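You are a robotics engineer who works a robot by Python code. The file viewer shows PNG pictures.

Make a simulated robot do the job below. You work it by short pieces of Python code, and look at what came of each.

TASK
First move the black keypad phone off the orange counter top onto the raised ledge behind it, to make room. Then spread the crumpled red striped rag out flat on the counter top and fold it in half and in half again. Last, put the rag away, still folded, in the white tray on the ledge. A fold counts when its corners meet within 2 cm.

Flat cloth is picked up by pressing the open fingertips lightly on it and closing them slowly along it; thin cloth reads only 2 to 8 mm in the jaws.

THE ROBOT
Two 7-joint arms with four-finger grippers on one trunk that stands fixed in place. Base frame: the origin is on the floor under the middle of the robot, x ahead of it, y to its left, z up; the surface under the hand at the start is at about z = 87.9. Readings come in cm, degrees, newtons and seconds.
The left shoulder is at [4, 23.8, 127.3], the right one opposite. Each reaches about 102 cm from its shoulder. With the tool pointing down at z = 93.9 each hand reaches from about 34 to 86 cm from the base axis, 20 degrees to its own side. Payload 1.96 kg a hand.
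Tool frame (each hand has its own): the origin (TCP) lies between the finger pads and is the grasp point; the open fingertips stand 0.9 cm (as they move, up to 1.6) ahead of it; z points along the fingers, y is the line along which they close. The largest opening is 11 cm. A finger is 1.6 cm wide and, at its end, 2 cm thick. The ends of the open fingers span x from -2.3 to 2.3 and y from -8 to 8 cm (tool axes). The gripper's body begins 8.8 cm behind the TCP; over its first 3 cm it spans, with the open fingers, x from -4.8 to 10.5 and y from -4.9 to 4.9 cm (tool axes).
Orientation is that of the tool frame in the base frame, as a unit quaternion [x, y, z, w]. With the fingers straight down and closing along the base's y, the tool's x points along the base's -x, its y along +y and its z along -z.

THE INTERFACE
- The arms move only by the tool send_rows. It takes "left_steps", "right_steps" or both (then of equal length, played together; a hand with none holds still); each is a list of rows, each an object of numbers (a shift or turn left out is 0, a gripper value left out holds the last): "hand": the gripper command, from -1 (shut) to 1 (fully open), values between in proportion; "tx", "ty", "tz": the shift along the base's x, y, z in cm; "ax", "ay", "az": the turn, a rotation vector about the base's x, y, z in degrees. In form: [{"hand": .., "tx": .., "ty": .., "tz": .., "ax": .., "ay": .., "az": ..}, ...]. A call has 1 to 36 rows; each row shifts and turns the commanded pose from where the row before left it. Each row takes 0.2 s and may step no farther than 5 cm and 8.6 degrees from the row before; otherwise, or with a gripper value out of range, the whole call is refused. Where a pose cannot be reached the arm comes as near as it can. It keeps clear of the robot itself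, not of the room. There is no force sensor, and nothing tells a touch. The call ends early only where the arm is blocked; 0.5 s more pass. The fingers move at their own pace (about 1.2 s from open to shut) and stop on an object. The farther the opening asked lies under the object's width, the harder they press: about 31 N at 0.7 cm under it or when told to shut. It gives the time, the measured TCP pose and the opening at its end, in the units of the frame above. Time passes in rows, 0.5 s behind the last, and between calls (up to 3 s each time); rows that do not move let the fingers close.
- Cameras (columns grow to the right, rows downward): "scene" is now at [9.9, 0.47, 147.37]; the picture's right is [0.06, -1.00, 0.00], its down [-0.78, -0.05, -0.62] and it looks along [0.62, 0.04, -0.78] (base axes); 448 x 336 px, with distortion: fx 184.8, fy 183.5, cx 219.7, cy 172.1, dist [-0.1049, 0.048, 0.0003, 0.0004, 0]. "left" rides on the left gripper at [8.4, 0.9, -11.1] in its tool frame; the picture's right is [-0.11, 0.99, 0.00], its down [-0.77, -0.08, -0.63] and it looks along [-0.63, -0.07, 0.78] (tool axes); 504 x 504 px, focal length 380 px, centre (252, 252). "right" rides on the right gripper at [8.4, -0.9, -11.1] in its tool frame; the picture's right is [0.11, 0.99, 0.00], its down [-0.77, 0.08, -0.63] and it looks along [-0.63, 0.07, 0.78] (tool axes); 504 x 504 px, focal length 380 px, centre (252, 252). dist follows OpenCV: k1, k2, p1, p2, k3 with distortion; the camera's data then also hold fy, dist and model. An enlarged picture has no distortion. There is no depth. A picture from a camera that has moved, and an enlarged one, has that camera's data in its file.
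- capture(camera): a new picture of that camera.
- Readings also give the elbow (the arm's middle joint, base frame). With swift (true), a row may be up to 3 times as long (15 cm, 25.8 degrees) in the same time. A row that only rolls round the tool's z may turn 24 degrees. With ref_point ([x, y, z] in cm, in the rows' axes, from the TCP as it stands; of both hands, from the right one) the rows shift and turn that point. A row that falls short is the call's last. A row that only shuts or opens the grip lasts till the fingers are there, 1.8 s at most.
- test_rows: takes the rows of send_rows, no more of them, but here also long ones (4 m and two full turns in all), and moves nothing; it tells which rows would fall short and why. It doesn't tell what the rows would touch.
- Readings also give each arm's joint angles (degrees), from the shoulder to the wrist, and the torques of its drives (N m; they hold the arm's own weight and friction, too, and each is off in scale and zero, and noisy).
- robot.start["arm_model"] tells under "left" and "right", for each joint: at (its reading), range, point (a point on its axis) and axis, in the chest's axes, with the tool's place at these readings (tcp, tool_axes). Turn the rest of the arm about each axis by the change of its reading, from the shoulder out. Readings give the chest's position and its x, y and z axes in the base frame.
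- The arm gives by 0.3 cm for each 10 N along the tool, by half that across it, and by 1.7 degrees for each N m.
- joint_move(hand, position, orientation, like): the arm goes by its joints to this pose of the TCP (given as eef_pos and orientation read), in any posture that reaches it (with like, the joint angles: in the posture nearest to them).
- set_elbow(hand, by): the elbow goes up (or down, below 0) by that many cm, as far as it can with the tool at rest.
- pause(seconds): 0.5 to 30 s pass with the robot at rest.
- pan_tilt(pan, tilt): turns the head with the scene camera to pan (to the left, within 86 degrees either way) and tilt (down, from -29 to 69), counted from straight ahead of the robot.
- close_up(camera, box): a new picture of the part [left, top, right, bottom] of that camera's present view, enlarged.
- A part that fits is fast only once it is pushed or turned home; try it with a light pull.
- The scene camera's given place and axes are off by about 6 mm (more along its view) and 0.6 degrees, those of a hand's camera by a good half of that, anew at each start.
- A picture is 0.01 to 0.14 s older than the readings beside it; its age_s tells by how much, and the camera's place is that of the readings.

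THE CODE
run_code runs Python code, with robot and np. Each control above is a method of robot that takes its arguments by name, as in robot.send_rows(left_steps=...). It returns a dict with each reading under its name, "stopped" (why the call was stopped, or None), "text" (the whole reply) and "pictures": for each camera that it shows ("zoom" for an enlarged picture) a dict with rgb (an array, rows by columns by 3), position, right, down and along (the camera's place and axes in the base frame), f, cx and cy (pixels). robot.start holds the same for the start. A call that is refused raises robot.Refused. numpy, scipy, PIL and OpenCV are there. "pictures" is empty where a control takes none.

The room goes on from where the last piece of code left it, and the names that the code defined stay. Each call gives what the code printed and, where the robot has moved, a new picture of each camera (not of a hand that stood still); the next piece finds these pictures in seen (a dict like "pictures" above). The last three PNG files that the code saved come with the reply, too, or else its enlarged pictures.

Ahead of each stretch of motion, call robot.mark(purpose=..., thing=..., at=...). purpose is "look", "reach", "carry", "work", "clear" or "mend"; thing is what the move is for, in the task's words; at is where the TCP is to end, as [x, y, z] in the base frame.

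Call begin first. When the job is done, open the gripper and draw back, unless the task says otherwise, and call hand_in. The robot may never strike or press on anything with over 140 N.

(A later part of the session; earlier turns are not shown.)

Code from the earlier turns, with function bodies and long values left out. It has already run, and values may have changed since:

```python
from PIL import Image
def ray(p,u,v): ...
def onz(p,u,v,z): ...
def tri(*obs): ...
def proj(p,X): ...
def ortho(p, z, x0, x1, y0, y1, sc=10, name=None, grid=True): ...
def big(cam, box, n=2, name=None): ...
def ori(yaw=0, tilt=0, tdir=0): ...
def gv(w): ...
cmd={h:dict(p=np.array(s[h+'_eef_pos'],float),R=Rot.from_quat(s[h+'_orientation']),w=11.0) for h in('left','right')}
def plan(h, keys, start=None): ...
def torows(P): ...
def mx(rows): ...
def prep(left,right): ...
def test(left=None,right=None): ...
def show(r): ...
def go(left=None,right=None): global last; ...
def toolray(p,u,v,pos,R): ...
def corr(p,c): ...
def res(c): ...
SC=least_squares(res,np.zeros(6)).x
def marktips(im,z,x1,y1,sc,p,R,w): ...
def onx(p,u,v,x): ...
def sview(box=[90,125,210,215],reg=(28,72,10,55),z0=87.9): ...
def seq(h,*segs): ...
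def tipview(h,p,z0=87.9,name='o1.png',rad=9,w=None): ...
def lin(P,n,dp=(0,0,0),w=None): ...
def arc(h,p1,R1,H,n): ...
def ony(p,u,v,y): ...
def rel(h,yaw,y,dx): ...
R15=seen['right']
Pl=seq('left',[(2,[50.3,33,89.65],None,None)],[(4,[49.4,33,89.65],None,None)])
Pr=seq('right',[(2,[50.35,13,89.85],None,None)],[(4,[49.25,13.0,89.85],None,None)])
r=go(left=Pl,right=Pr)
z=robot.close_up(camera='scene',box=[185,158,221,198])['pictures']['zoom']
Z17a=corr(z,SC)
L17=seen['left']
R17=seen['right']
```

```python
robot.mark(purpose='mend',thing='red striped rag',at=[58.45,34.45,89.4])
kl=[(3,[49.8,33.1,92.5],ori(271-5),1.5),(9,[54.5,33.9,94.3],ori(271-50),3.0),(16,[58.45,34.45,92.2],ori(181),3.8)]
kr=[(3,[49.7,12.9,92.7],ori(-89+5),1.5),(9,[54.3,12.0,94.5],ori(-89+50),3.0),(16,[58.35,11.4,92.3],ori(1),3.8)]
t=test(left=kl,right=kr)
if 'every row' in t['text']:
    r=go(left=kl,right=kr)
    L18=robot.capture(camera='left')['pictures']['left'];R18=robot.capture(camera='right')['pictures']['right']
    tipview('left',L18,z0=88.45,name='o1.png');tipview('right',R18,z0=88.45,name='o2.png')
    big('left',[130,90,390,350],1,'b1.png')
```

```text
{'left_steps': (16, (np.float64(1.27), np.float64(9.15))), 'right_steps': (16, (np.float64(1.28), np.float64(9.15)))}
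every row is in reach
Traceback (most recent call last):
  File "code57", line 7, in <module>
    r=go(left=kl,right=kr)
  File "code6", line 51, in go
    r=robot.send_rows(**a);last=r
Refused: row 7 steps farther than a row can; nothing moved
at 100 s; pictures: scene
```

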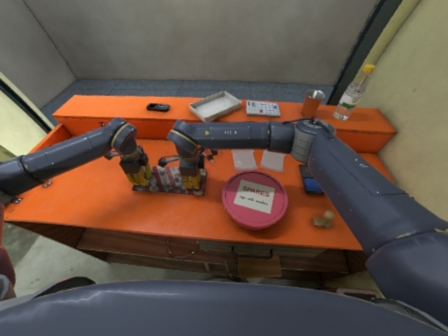

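```python
kl=[(3,[49.8,33.1,92.5],ori(271-6),1.5),(10,[54.5,33.9,94.3],ori(271-52),3.0),(17,[58.45,34.45,92.2],ori(181),3.8)]
kr=[(3,[49.7,12.9,92.7],ori(-89+6),1.5),(10,[54.3,12.0,94.5],ori(-89+52),3.0),(17,[58.35,11.4,92.3],ori(1),3.8)]
r=go(left=kl,right=kr)
L18=robot.capture(camera='left')['pictures']['left'];R18=robot.capture(camera='right')['pictures']['right']
tipview('left',L18,z0=88.45,name='o1.png');tipview('right',R18,z0=88.45,name='o2.png')
big('left',[130,140,390,400],1,'b1.png');
```

```text
left [58.39, 34.61, 92.26] err [-0.06  0.16  0.06] [ 0.12 -0.23  0.49] open 3.93 q [72.8, 52.4, -83.2, 98.6, -133.4, 102.2, 15.8] elbow [32.34, 56.87, 118.74]
right [58.35, 11.33, 92.41] err [ 0.   -0.07  0.11] [0.23 0.   0.15] open 3.82 q [86.0, 0.1, -103.3, 77.4, -117.9, 90.6, -129.9] elbow [48.15, -20.8, 123.37]
stopped None t 104.6
at 105 s; pictures: scene, right, left, o1.png, o2.png, b1.png
```

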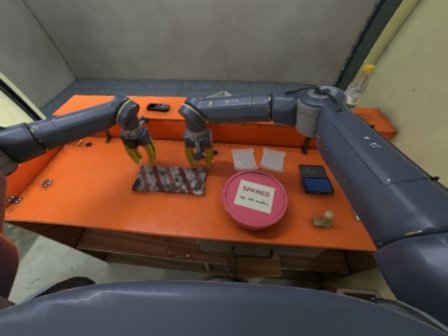

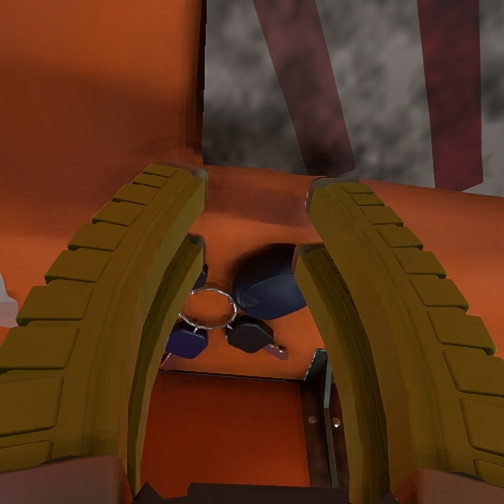

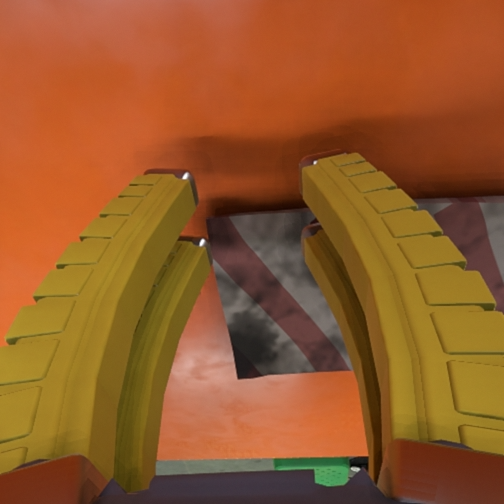

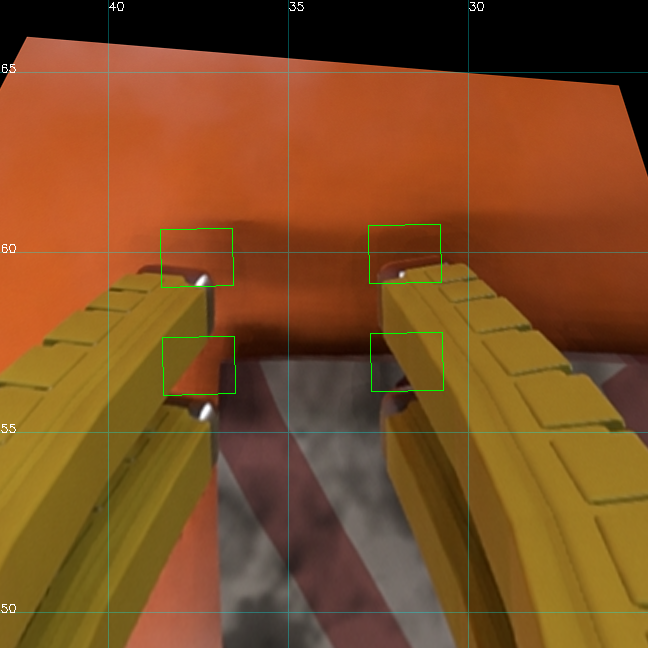

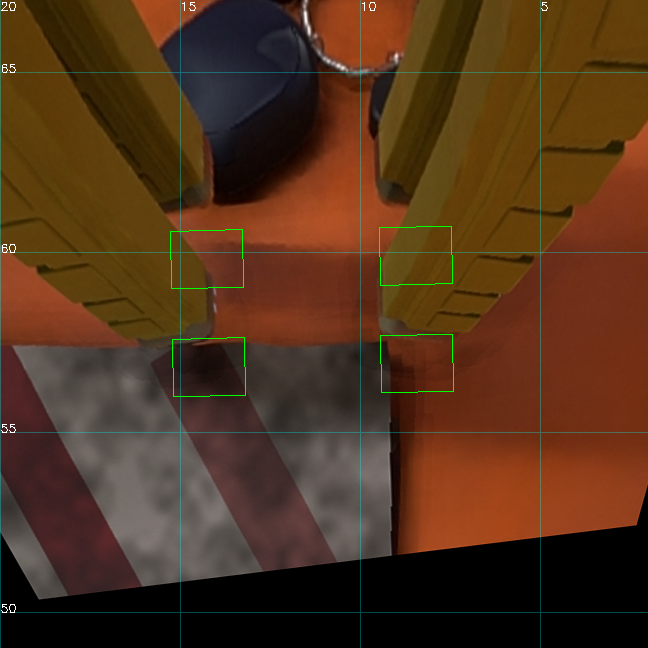

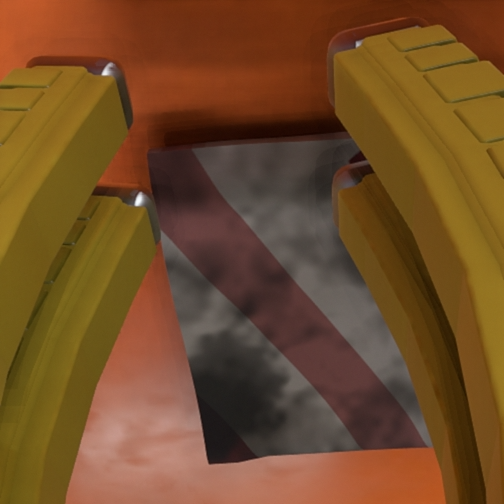

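```python
Pl=plan('left',[(4,[58.35,34.05,89.2],None,None)]);Pr=plan('right',[(4,[58.25,11.9,89.25],None,None)])
lin(Pl,6,(0,-1.6,0.1),0);lin(Pr,6,(0,1.6,0.1),0)
lin(Pl,1);lin(Pr,1)
r=go(left=Pl,right=Pr)
Z19=sview(box=[120,140,220,215],reg=(32,66,2,46),z0=88.5)
```

```text
left [58.36, 32.46, 89.44] err [0.01 0.01 0.14] [-0.11 -0.    0.38] open 0.4 q [69.9, 50.2, -83.2, 98.0, -134.5, 99.9, 18.4] elbow [33.14, 55.72, 117.13]
right [58.36, 13.37, 89.52] err [ 0.11 -0.13  0.17] [-0.    0.11 -0.31] open 0.44 q [82.8, -3.1, -103.6, 72.5, -119.3, 89.7, -130.3] elbow [47.48, -17.92, 121.15]
stopped None t 107.4
at 107 s; pictures: scene, right, left, b1.png, o1.png
```

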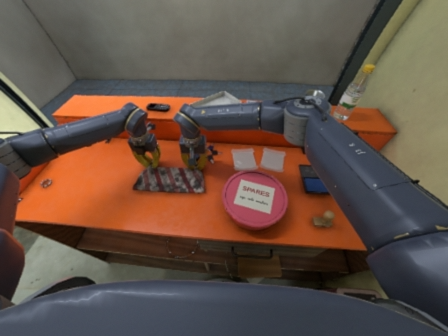

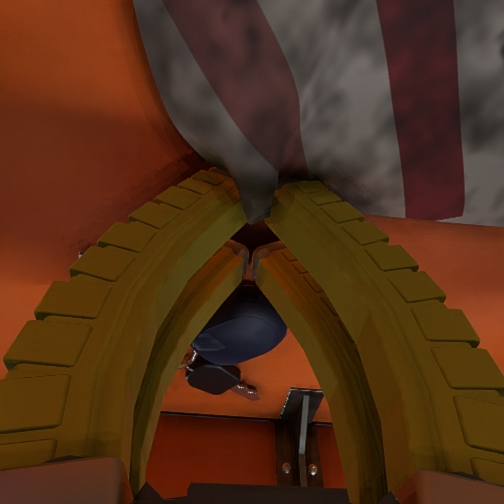

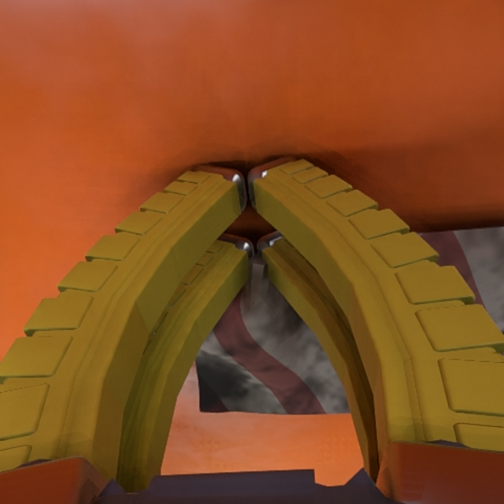

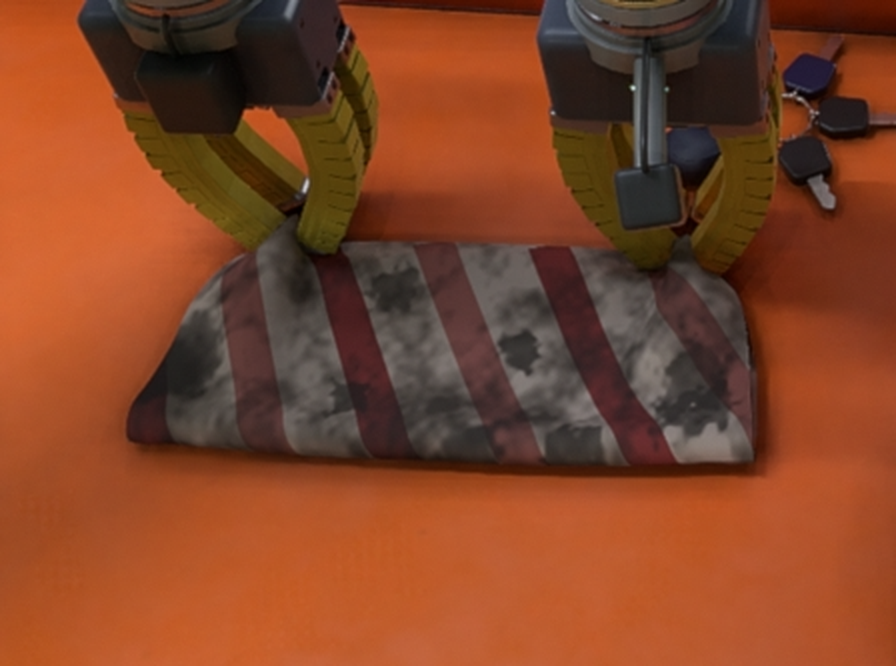

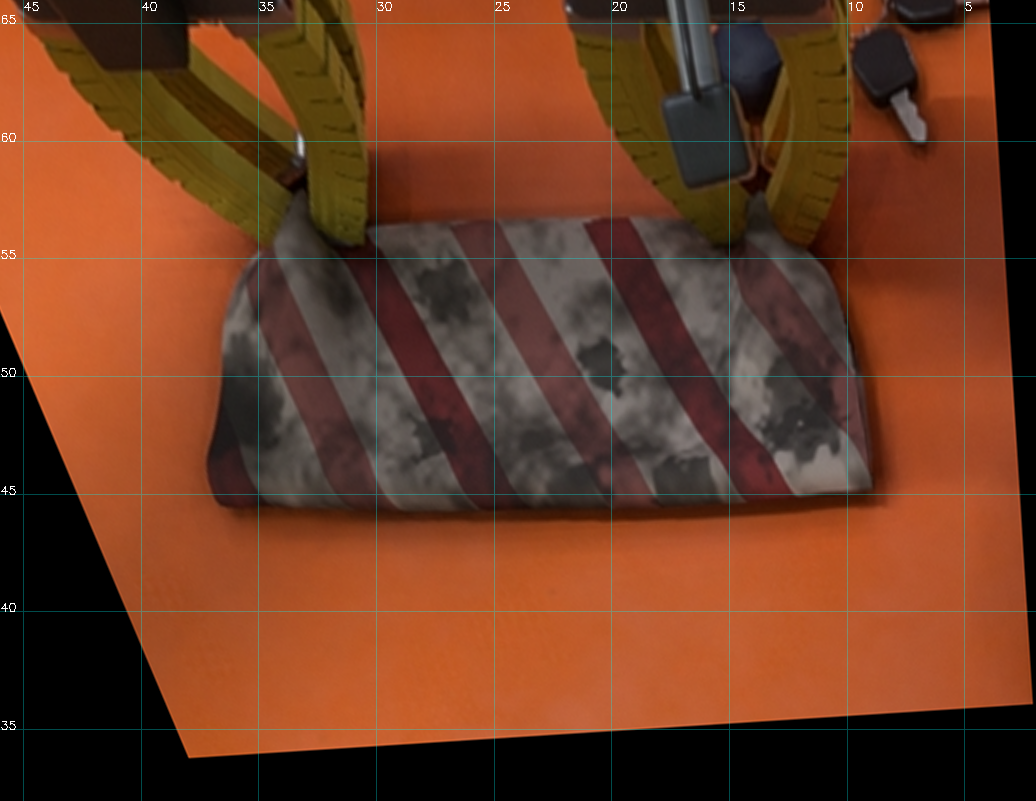

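```python
r=go(left=[(3,[57.6,32.45,92.3],None,0),(7,[53.6,32.45,95.3],None,0)],right=[(3,[57.5,13.5,92.35],None,0),(7,[53.2,13.5,95.35],None,0)])
Z20=sview(box=[120,140,220,215],reg=(32,66,2,46),z0=88.1)
```

```text
left [53.55, 32.53, 95.32] err [-0.05  0.08  0.02] [-0.11 -0.12  0.38] open 0.4 q [74.1, 55.6, -82.6, 110.0, -133.8, 105.9, 21.8] elbow [30.63, 58.36, 120.17]
right [53.27, 13.4, 95.31] err [ 0.07 -0.1  -0.04] [ 0.   -0.   -0.31] open 0.41 q [87.8, -0.5, -101.1, 86.1, -119.8, 94.2, -121.9] elbow [48.2, -20.11, 125.1]
stopped None t 109.3
at 109 s; pictures: scene, right, left, b1.png, o1.png
```

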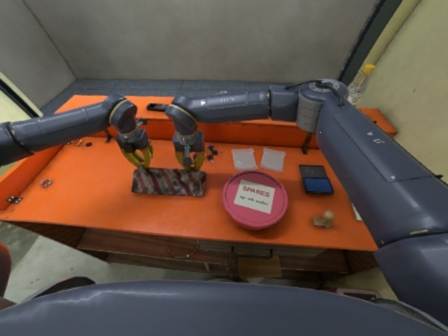

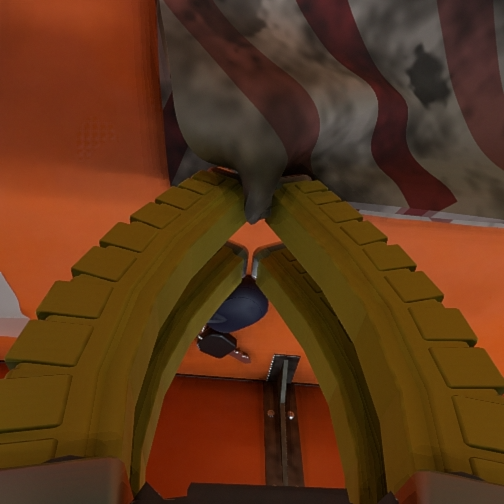

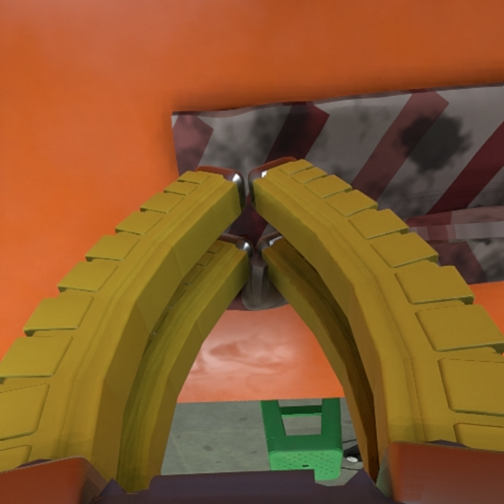

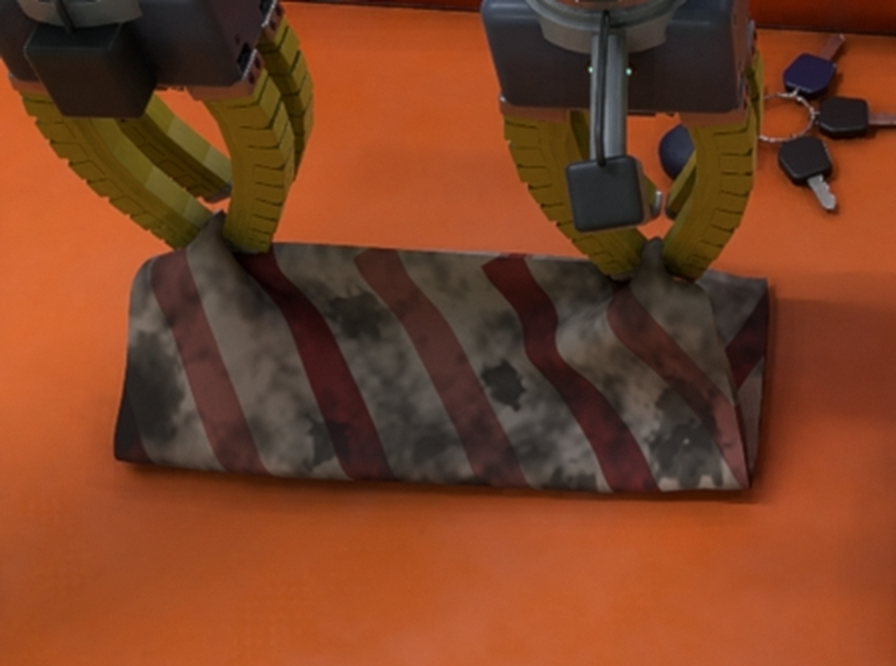

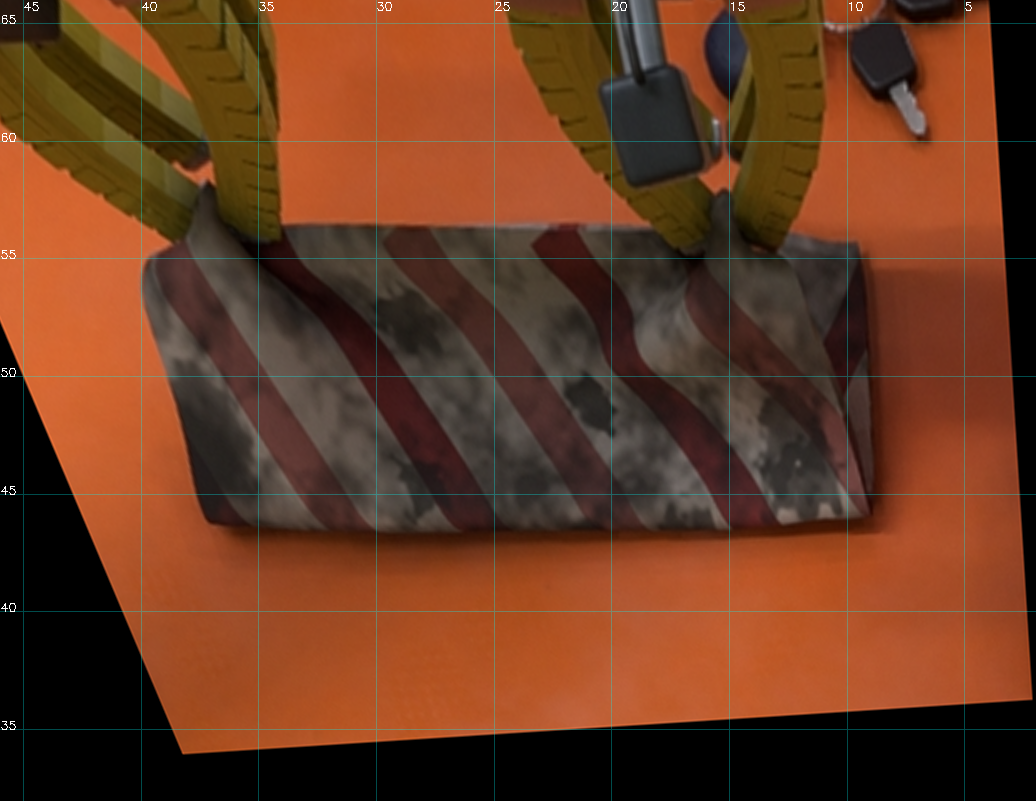

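```python
L20=seen['left'];R20=seen['right']
print('bottom L corner',onz(L20,172,115,88.1),'hem',onz(L20,330,101,88.1),onz(L20,500,88,88.1))
print('bottom R corner (scene)',onz(Z20,384,140,88.1),'side',onz(R20,160,20,88.1),onz(R20,169,180,88.1),'hem',onz(R20,503,227,88.1))
print('prior scene-vs-hand offset',onz(Z17a,255,120,88.1),onz(R18,198,94,88.1))
big('right',[330,170,504,260],1,'b1.png');big('left',[330,170,504,290],1,'b2.png');
```

```text
bottom L corner [55.92 36.26 88.1 ] hem [55.93 28.75 88.1 ] [55.85 20.98 88.1 ]
bottom R corner (scene) [55.58  9.45 88.1 ] side [47.78  8.94 88.1 ] [55.26  9.16 88.1 ] hem [56.11 28.78 88.1 ]
prior scene-vs-hand offset [55.16  9.02 88.1 ] [54.75  8.93 88.1 ]
at 112 s; pictures: b1.png, b2.png
```

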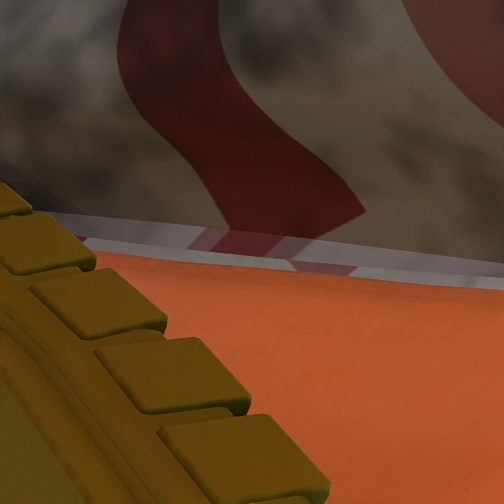

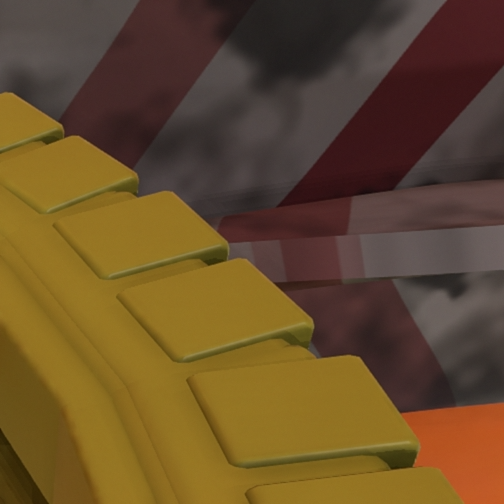

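```python
r=go(left=[(4,[56.4,32.45,92.6],None,0),(8,[57.2,32.45,89.8],None,0)],right=[(4,[55.9,13.5,92.7],None,0),(8,[56.65,13.5,89.9],None,0)])
Z21=sview(box=[120,140,220,215],reg=(32,66,2,46),z0=88.4)
```

```text
left [57.14, 32.51, 89.98] err [-0.06  0.06  0.18] [-0.23 -0.12  0.15] open 0.4 q [70.1, 51.2, -83.2, 100.5, -134.7, 100.5, 19.5] elbow [32.47, 55.96, 117.44]
right [56.67, 13.53, 89.97] err [0.02 0.03 0.07] [-0.    0.11 -0.31] open 0.41 q [83.5, -2.5, -103.7, 76.3, -119.7, 89.9, -127.3] elbow [47.69, -18.7, 121.7]
stopped None t 113.8
at 114 s; pictures: scene, right, left, b1.png, o1.png
```

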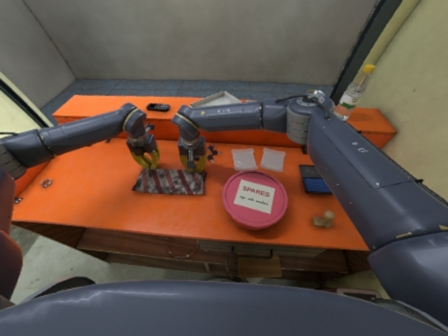

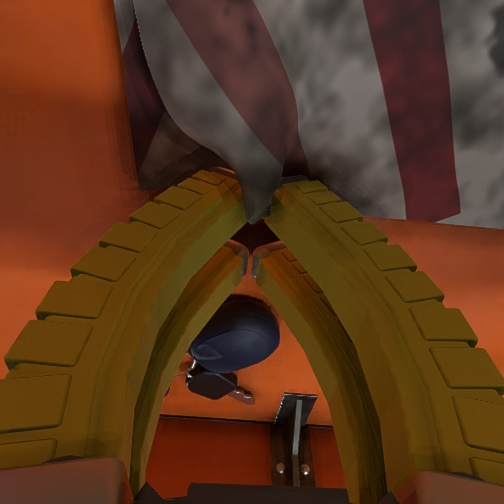

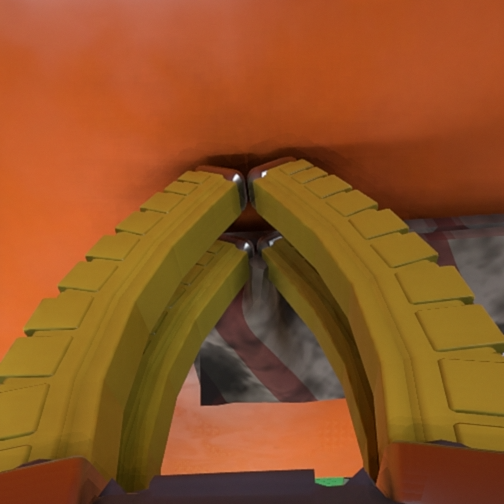

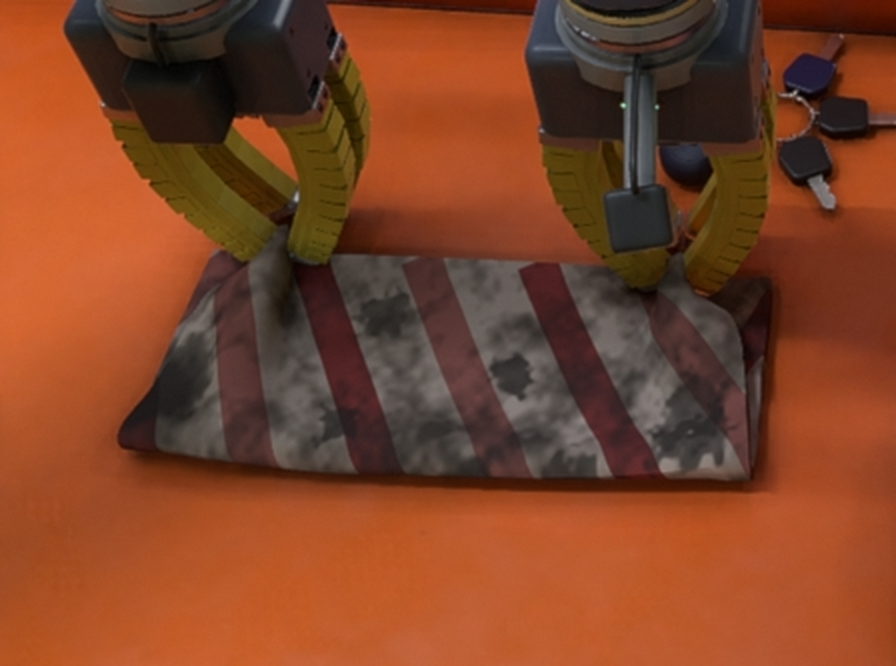

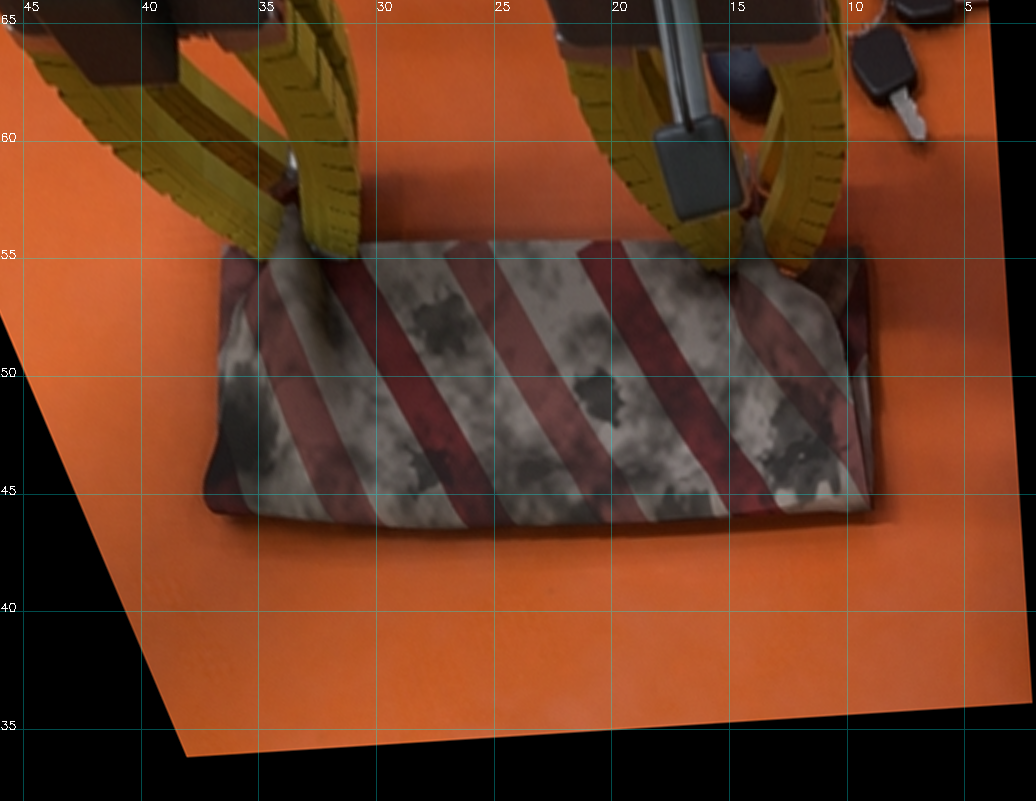

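```python
robot.mark(purpose='clear',thing='red striped rag',at=[55.5,34.5,97])
Pl=[dict(cmd['left'])];Pr=[dict(cmd['right'])]
lin(Pl,6,(0,1.7,0.1),4.0);lin(Pr,6,(0,-1.7,0.1),4.0)
Pl+=plan('left',[(2,[57.1,34.4,91.2],None,4.3),(7,[55.5,34.6,97],None,4.3)],start=Pl[-1])[1:]
Pr+=plan('right',[(2,[56.6,11.5,91.3],None,4.3),(7,[55.5,10.5,98],None,4.3)],start=Pr[-1])[1:]
r=go(left=Pl,right=Pr)
Z22=sview(box=[120,140,220,215],reg=(32,66,2,46),z0=88.4)
z=robot.close_up(camera='scene',box=[185,158,221,198])['pictures']['zoom'];Z22a=corr(z,SC);Image.fromarray(z['rgb']).resize((z['rgb'].shape[1]*2,z['rgb'].shape[0]*2),Image.LANCZOS).save('b2.png')
```

```text
left [55.53, 34.6, 97.16] err [ 0.03 -0.    0.16] [-0.11 -0.23  0.26] open 4.39 q [76.6, 56.0, -82.7, 106.2, -132.4, 107.0, 17.0] elbow [30.92, 58.67, 121.42]
right [55.65, 10.56, 98.05] err [0.15 0.06 0.05] [ 0.35 -0.23 -0.31] open 4.39 q [90.7, 2.9, -100.9, 86.5, -117.1, 94.4, -125.6] elbow [48.72, -22.79, 127.12]
stopped None t 116.9
at 117 s; pictures: scene, right, left, b1.png, o1.png, b2.png
```

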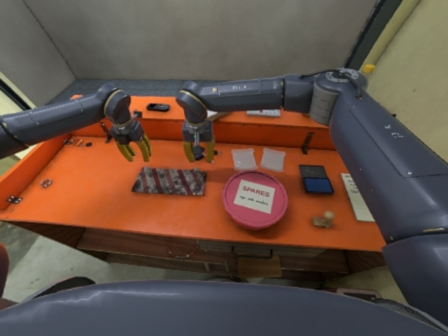

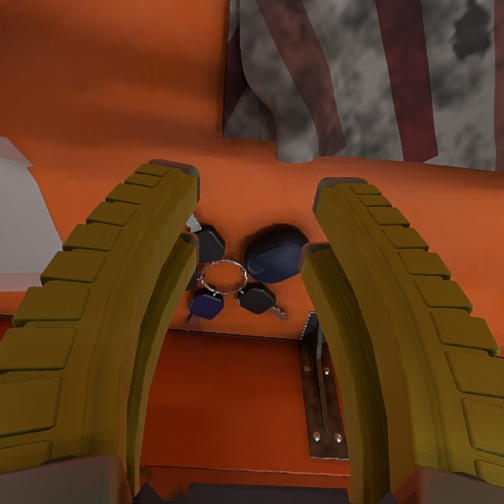

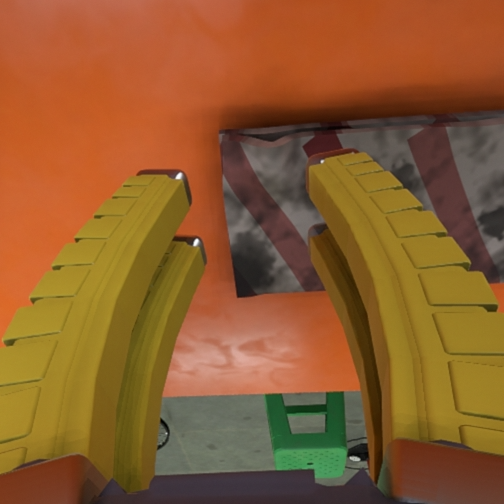

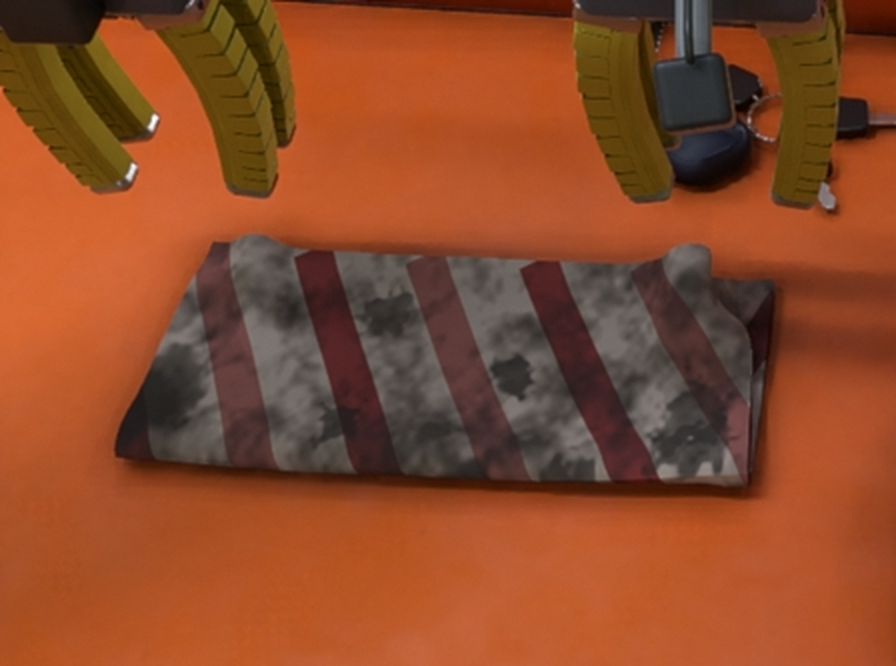

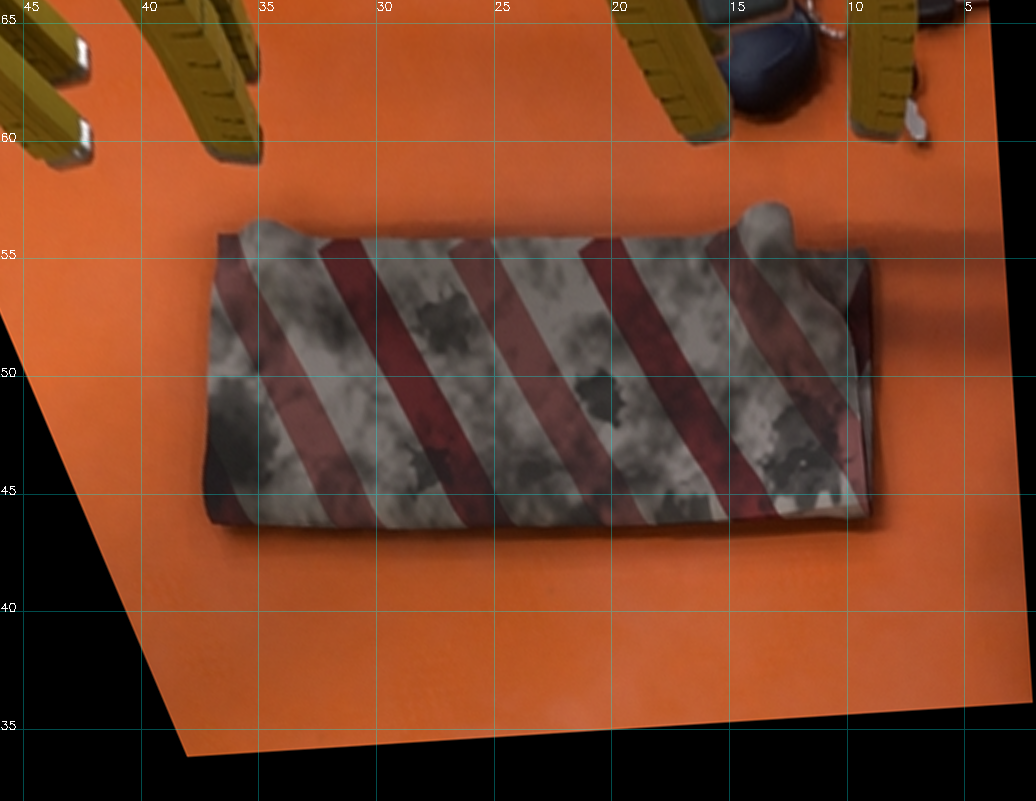

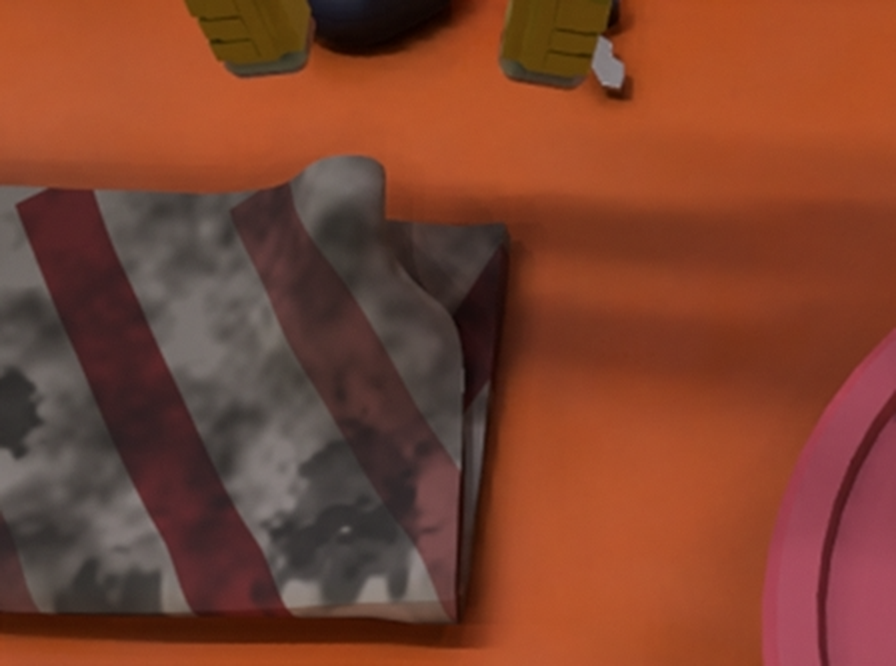

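```python
R22=seen['right'];L22=seen['left']
R22a=big('right',[215,50,355,190],1,'b1.png');L22a=big('left',[205,95,345,235],1,'b2.png')
z=robot.close_up(camera='scene',box=[194,166,212,180])['pictures']['zoom'];Z22b=corr(z,SC);Image.fromarray(z['rgb']).resize((z['rgb'].shape[1]*2,z['rgb'].shape[0]*2),Image.LANCZOS).save('b3.png')
```

```text
at 117 s; pictures: b1.png, b2.png, b3.png
```

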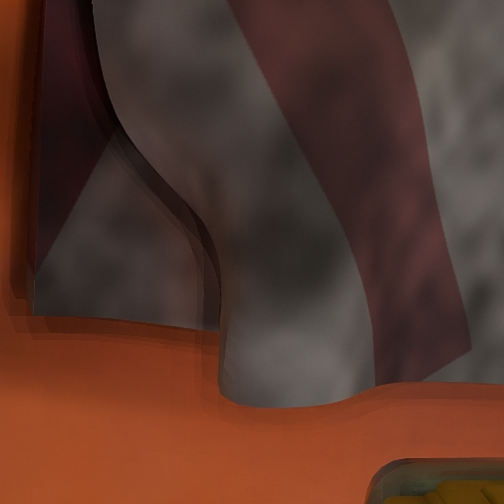

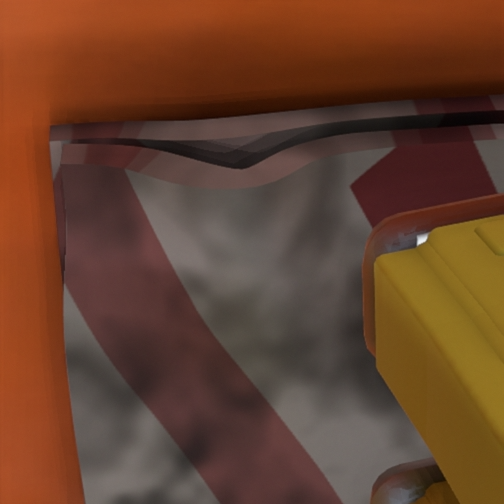

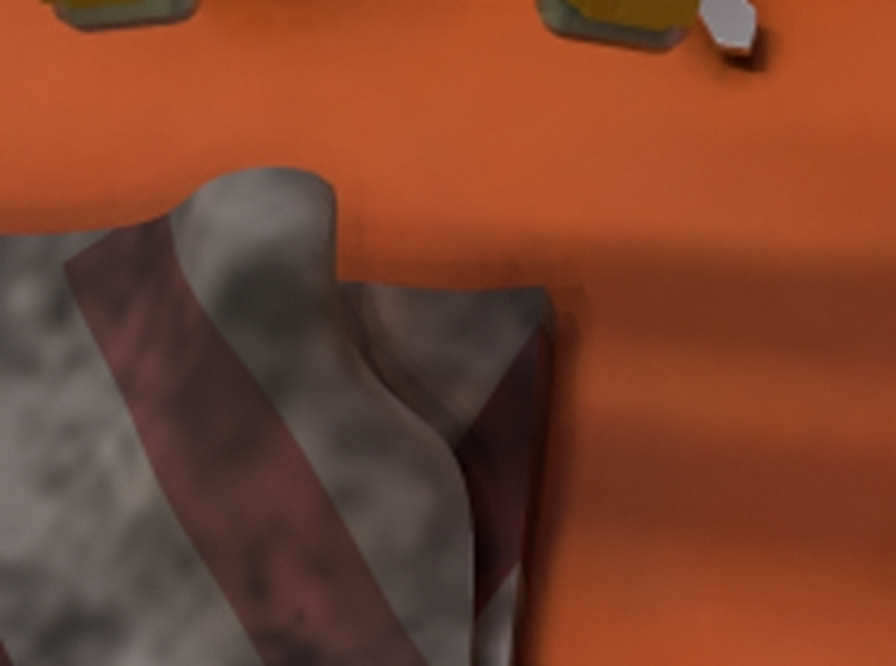

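```python
print('roll top',tri((R22a,290,406),(Z22b,140,84)),'outer',onz(R22a,219,340,88.9),'bottom corner',onz(R22a,34,314,88.1),'foot',onz(R22a,385,382,88.45))
robot.mark(purpose='mend',thing='red striped rag',at=[57.1,14.4,90.2])
Pr=plan('right',[(4,[57.0,12.8,92.8],None,4.0),(7,[57.1,13.0,90.15],None,3.8)])
lin(Pr,6,(0,1.45,0),0);lin(Pr,1)
r=go(right=Pr)
z=robot.close_up(camera='scene',box=[185,158,221,185])['pictures']['zoom'];Image.fromarray(z['rgb']).resize((z['rgb'].shape[1]*2,z['rgb'].shape[0]*2),Image.LANCZOS).save('b2.png')
big('right',[130,50,350,270],1,'b1.png');
```

```text
roll top (array([56.41, 13.1 , 89.61]), [0.11, 0.11]) outer [55.77 12.03 88.9 ] bottom corner [56.03  9.13 88.1 ] foot [56.36 14.88 88.45]
left [55.54, 34.61, 97.15] err [0.04 0.01 0.15] [ 0.   -0.23  0.26] open 4.39 q [76.6, 56.0, -82.7, 106.2, -132.4, 107.0, 17.0] elbow [30.92, 58.67, 121.42]
right [57.08, 14.51, 90.2] err [-0.02  0.06  0.05] [ 0.   -0.11 -0.2 ] open 0.35 q [83.6, -3.8, -103.5, 74.3, -119.4, 90.1, -128.3] elbow [47.69, -17.78, 121.5]
stopped None t 119.9
at 120 s; pictures: scene, right, b2.png, b1.png
```

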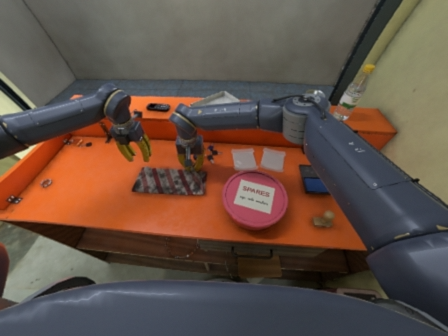

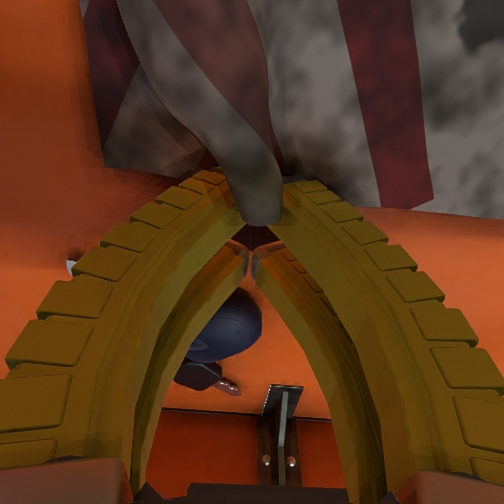

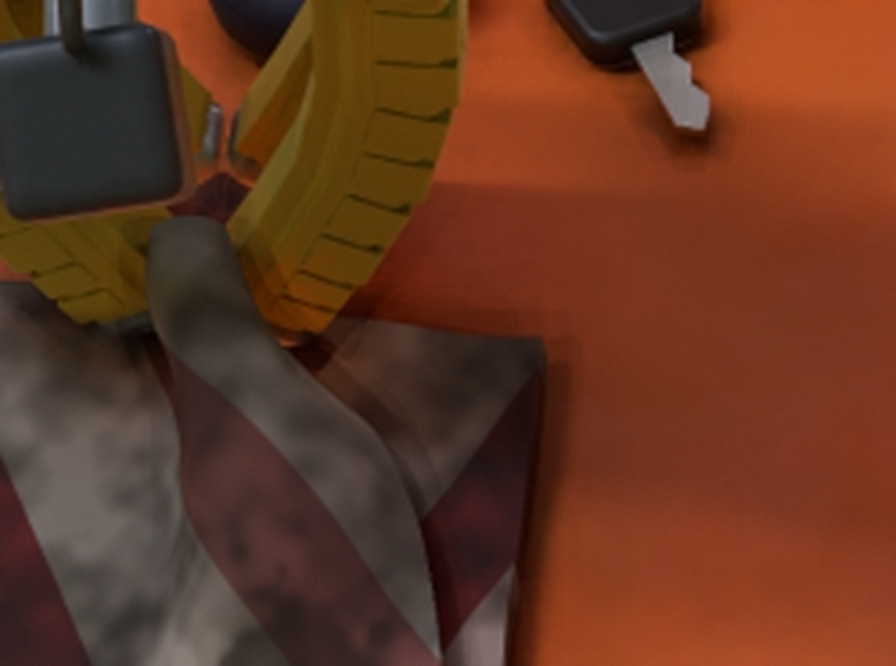

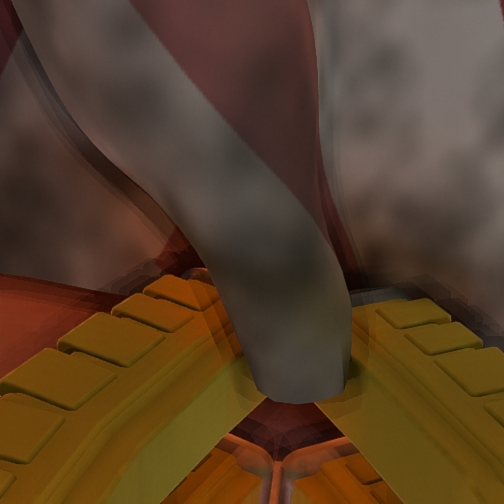

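```python
r=go(right=[(4,[57.0,14.8,92.5],None,0),(7,[56.9,15.9,91.0],None,0),(10,[56.9,17.2,89.95],None,0)])
z=robot.close_up(camera='scene',box=[180,158,216,185])['pictures']['zoom'];Image.fromarray(z['rgb']).resize((z['rgb'].shape[1]*2,z['rgb'].shape[0]*2),Image.LANCZOS).save('b2.png')
big('right',[80,20,350,290],1,'b1.png');
```

```text
left [55.54, 34.6, 97.16] err [ 0.04 -0.    0.16] [ 0.   -0.23  0.26] open 4.39 q [76.6, 56.0, -82.7, 106.2, -132.4, 107.0, 17.0] elbow [30.92, 58.67, 121.42]
right [56.88, 17.06, 90.02] err [-0.02 -0.14  0.07] [ 0.   -0.11 -0.2 ] open 0.35 q [83.4, -7.4, -103.8, 70.3, -118.5, 90.0, -128.6] elbow [46.98, -14.82, 121.52]
stopped None t 122.1
at 122 s; pictures: scene, right, b2.png, b1.png
```

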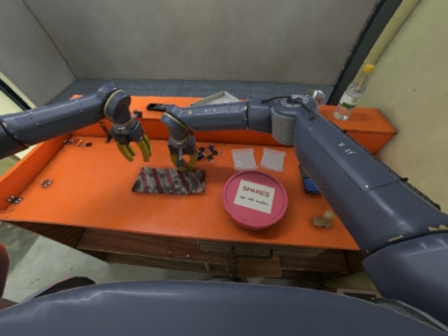

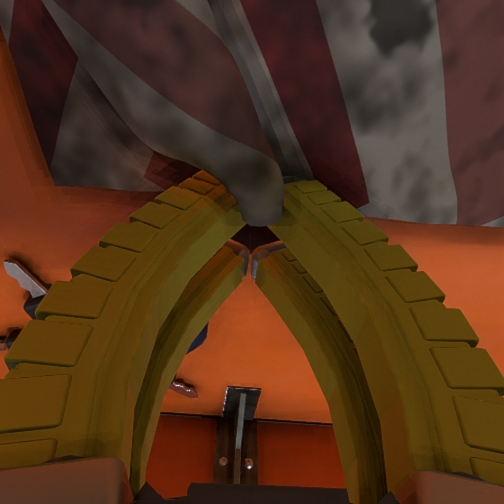

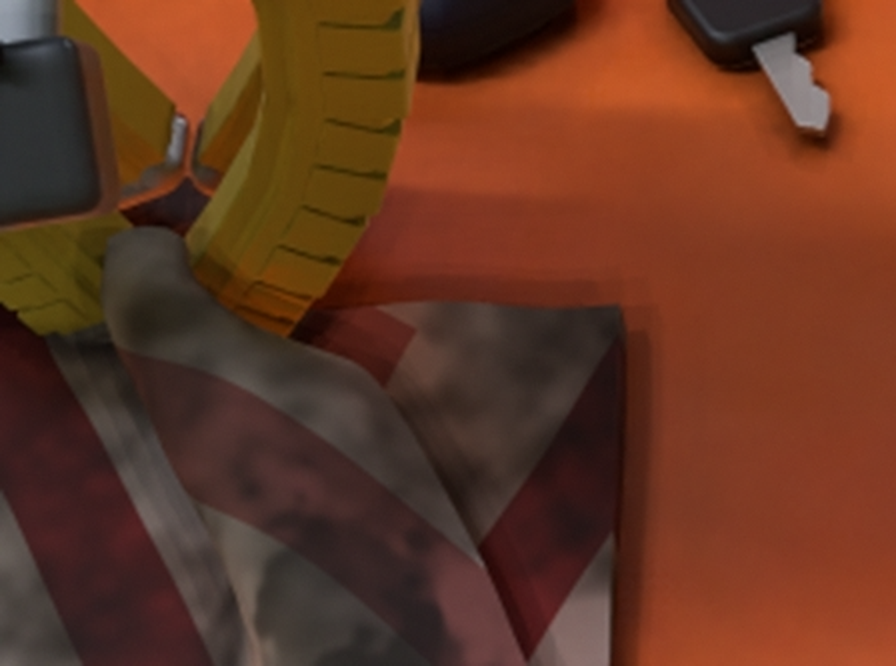

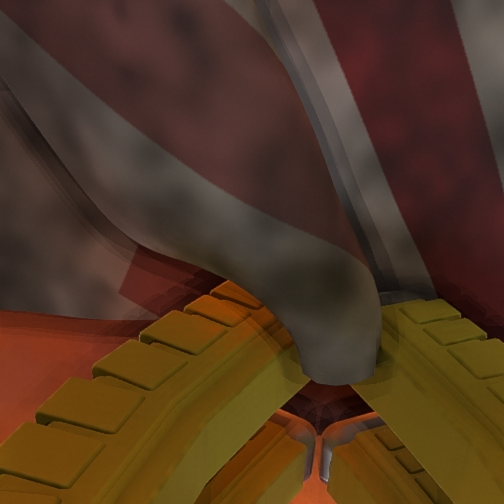

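```python
r=go(right=[(3,[56.5,16.9,92.6],ori(1,6,270),0),(8,[55.3,16.2,95.3],ori(1,28,270),0)])
z=robot.close_up(camera='scene',box=[172,150,216,190])['pictures']['zoom'];Image.fromarray(z['rgb']).resize((z['rgb'].shape[1]*2,z['rgb'].shape[0]*2),Image.LANCZOS).save('b2.png')
big('right',[130,20,420,310],1,'b1.png');
```

```text
left [55.54, 34.61, 97.15] err [0.04 0.01 0.15] [ 0.   -0.23  0.26] open 4.39 q [76.6, 56.0, -82.7, 106.2, -132.4, 107.0, 17.0] elbow [30.92, 58.67, 121.42]
right [55.45, 16.2, 94.96] err [ 0.15  0.   -0.34] [ 3.51 -0.05 -0.29] open 0.35 q [92.5, -21.8, -117.0, 56.9, -114.7, 112.2, -141.7] elbow [44.01, -4.54, 127.56]
stopped None t 124.0
at 124 s; pictures: scene, right, b2.png, b1.png
```

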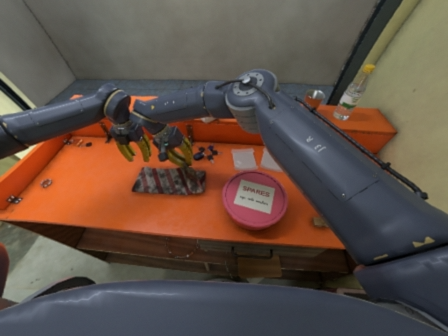

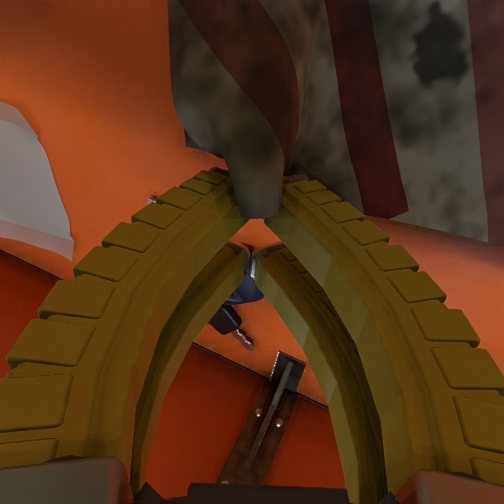

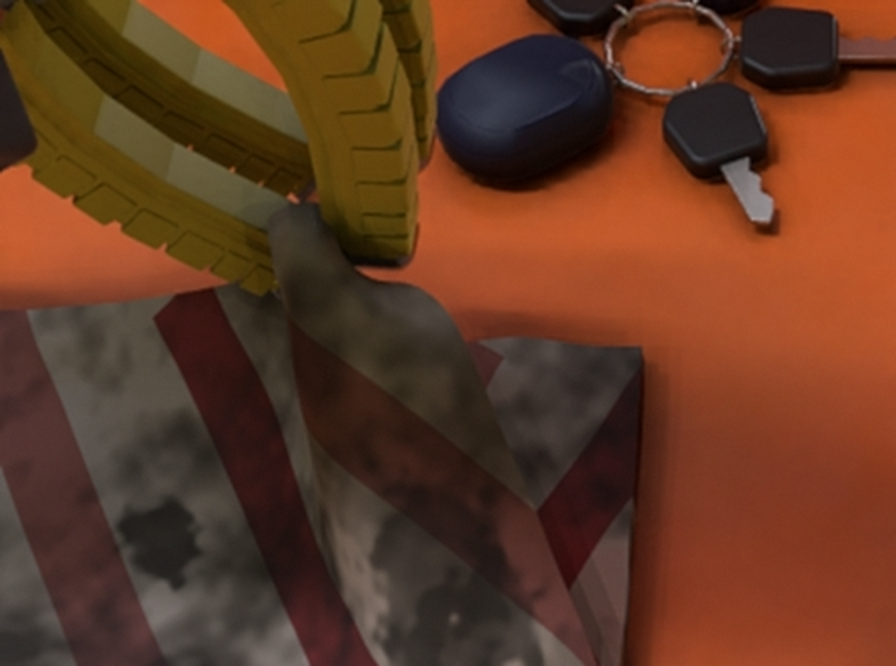

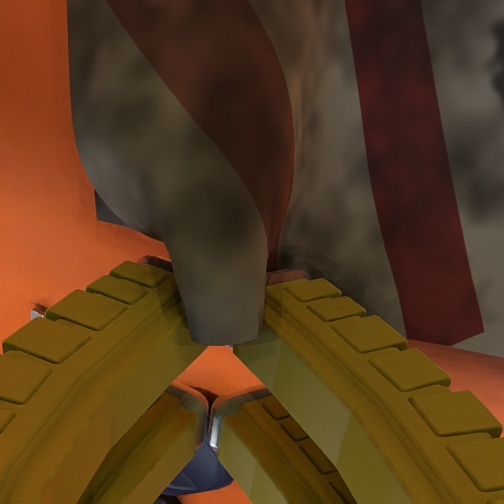

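```python
robot.mark(purpose='clear',thing='red striped rag',at=[55,10,100])
Pr=seq('right',[(1,None,None,5.0)],[(7,[55,10,100],ori(1),5.0)])
r=go(right=Pr)
Z23=sview(box=[120,140,220,215],reg=(32,66,2,46),z0=88.4)
z=robot.close_up(camera='scene',box=[185,158,221,198])['pictures']['zoom'];Z23a=corr(z,SC);Image.fromarray(z['rgb']).resize((z['rgb'].shape[1]*2,z['rgb'].shape[0]*2),Image.LANCZOS).save('b2.png')
```

```text
left [55.53, 34.59, 97.15] err [ 0.03 -0.01  0.15] [ 0.   -0.23  0.26] open 4.39 q [76.6, 56.1, -82.7, 106.2, -132.4, 107.0, 17.0] elbow [30.92, 58.67, 121.42]
right [55.23, 10.03, 99.7] err [ 0.23  0.03 -0.3 ] [ 3.56 -0.2   0.03] open 5.07 q [90.6, 5.7, -98.1, 89.7, -117.2, 93.7, -125.2] elbow [48.38, -24.97, 127.39]
stopped None t 126.6
at 127 s; pictures: scene, right, b1.png, o1.png, b2.png
```

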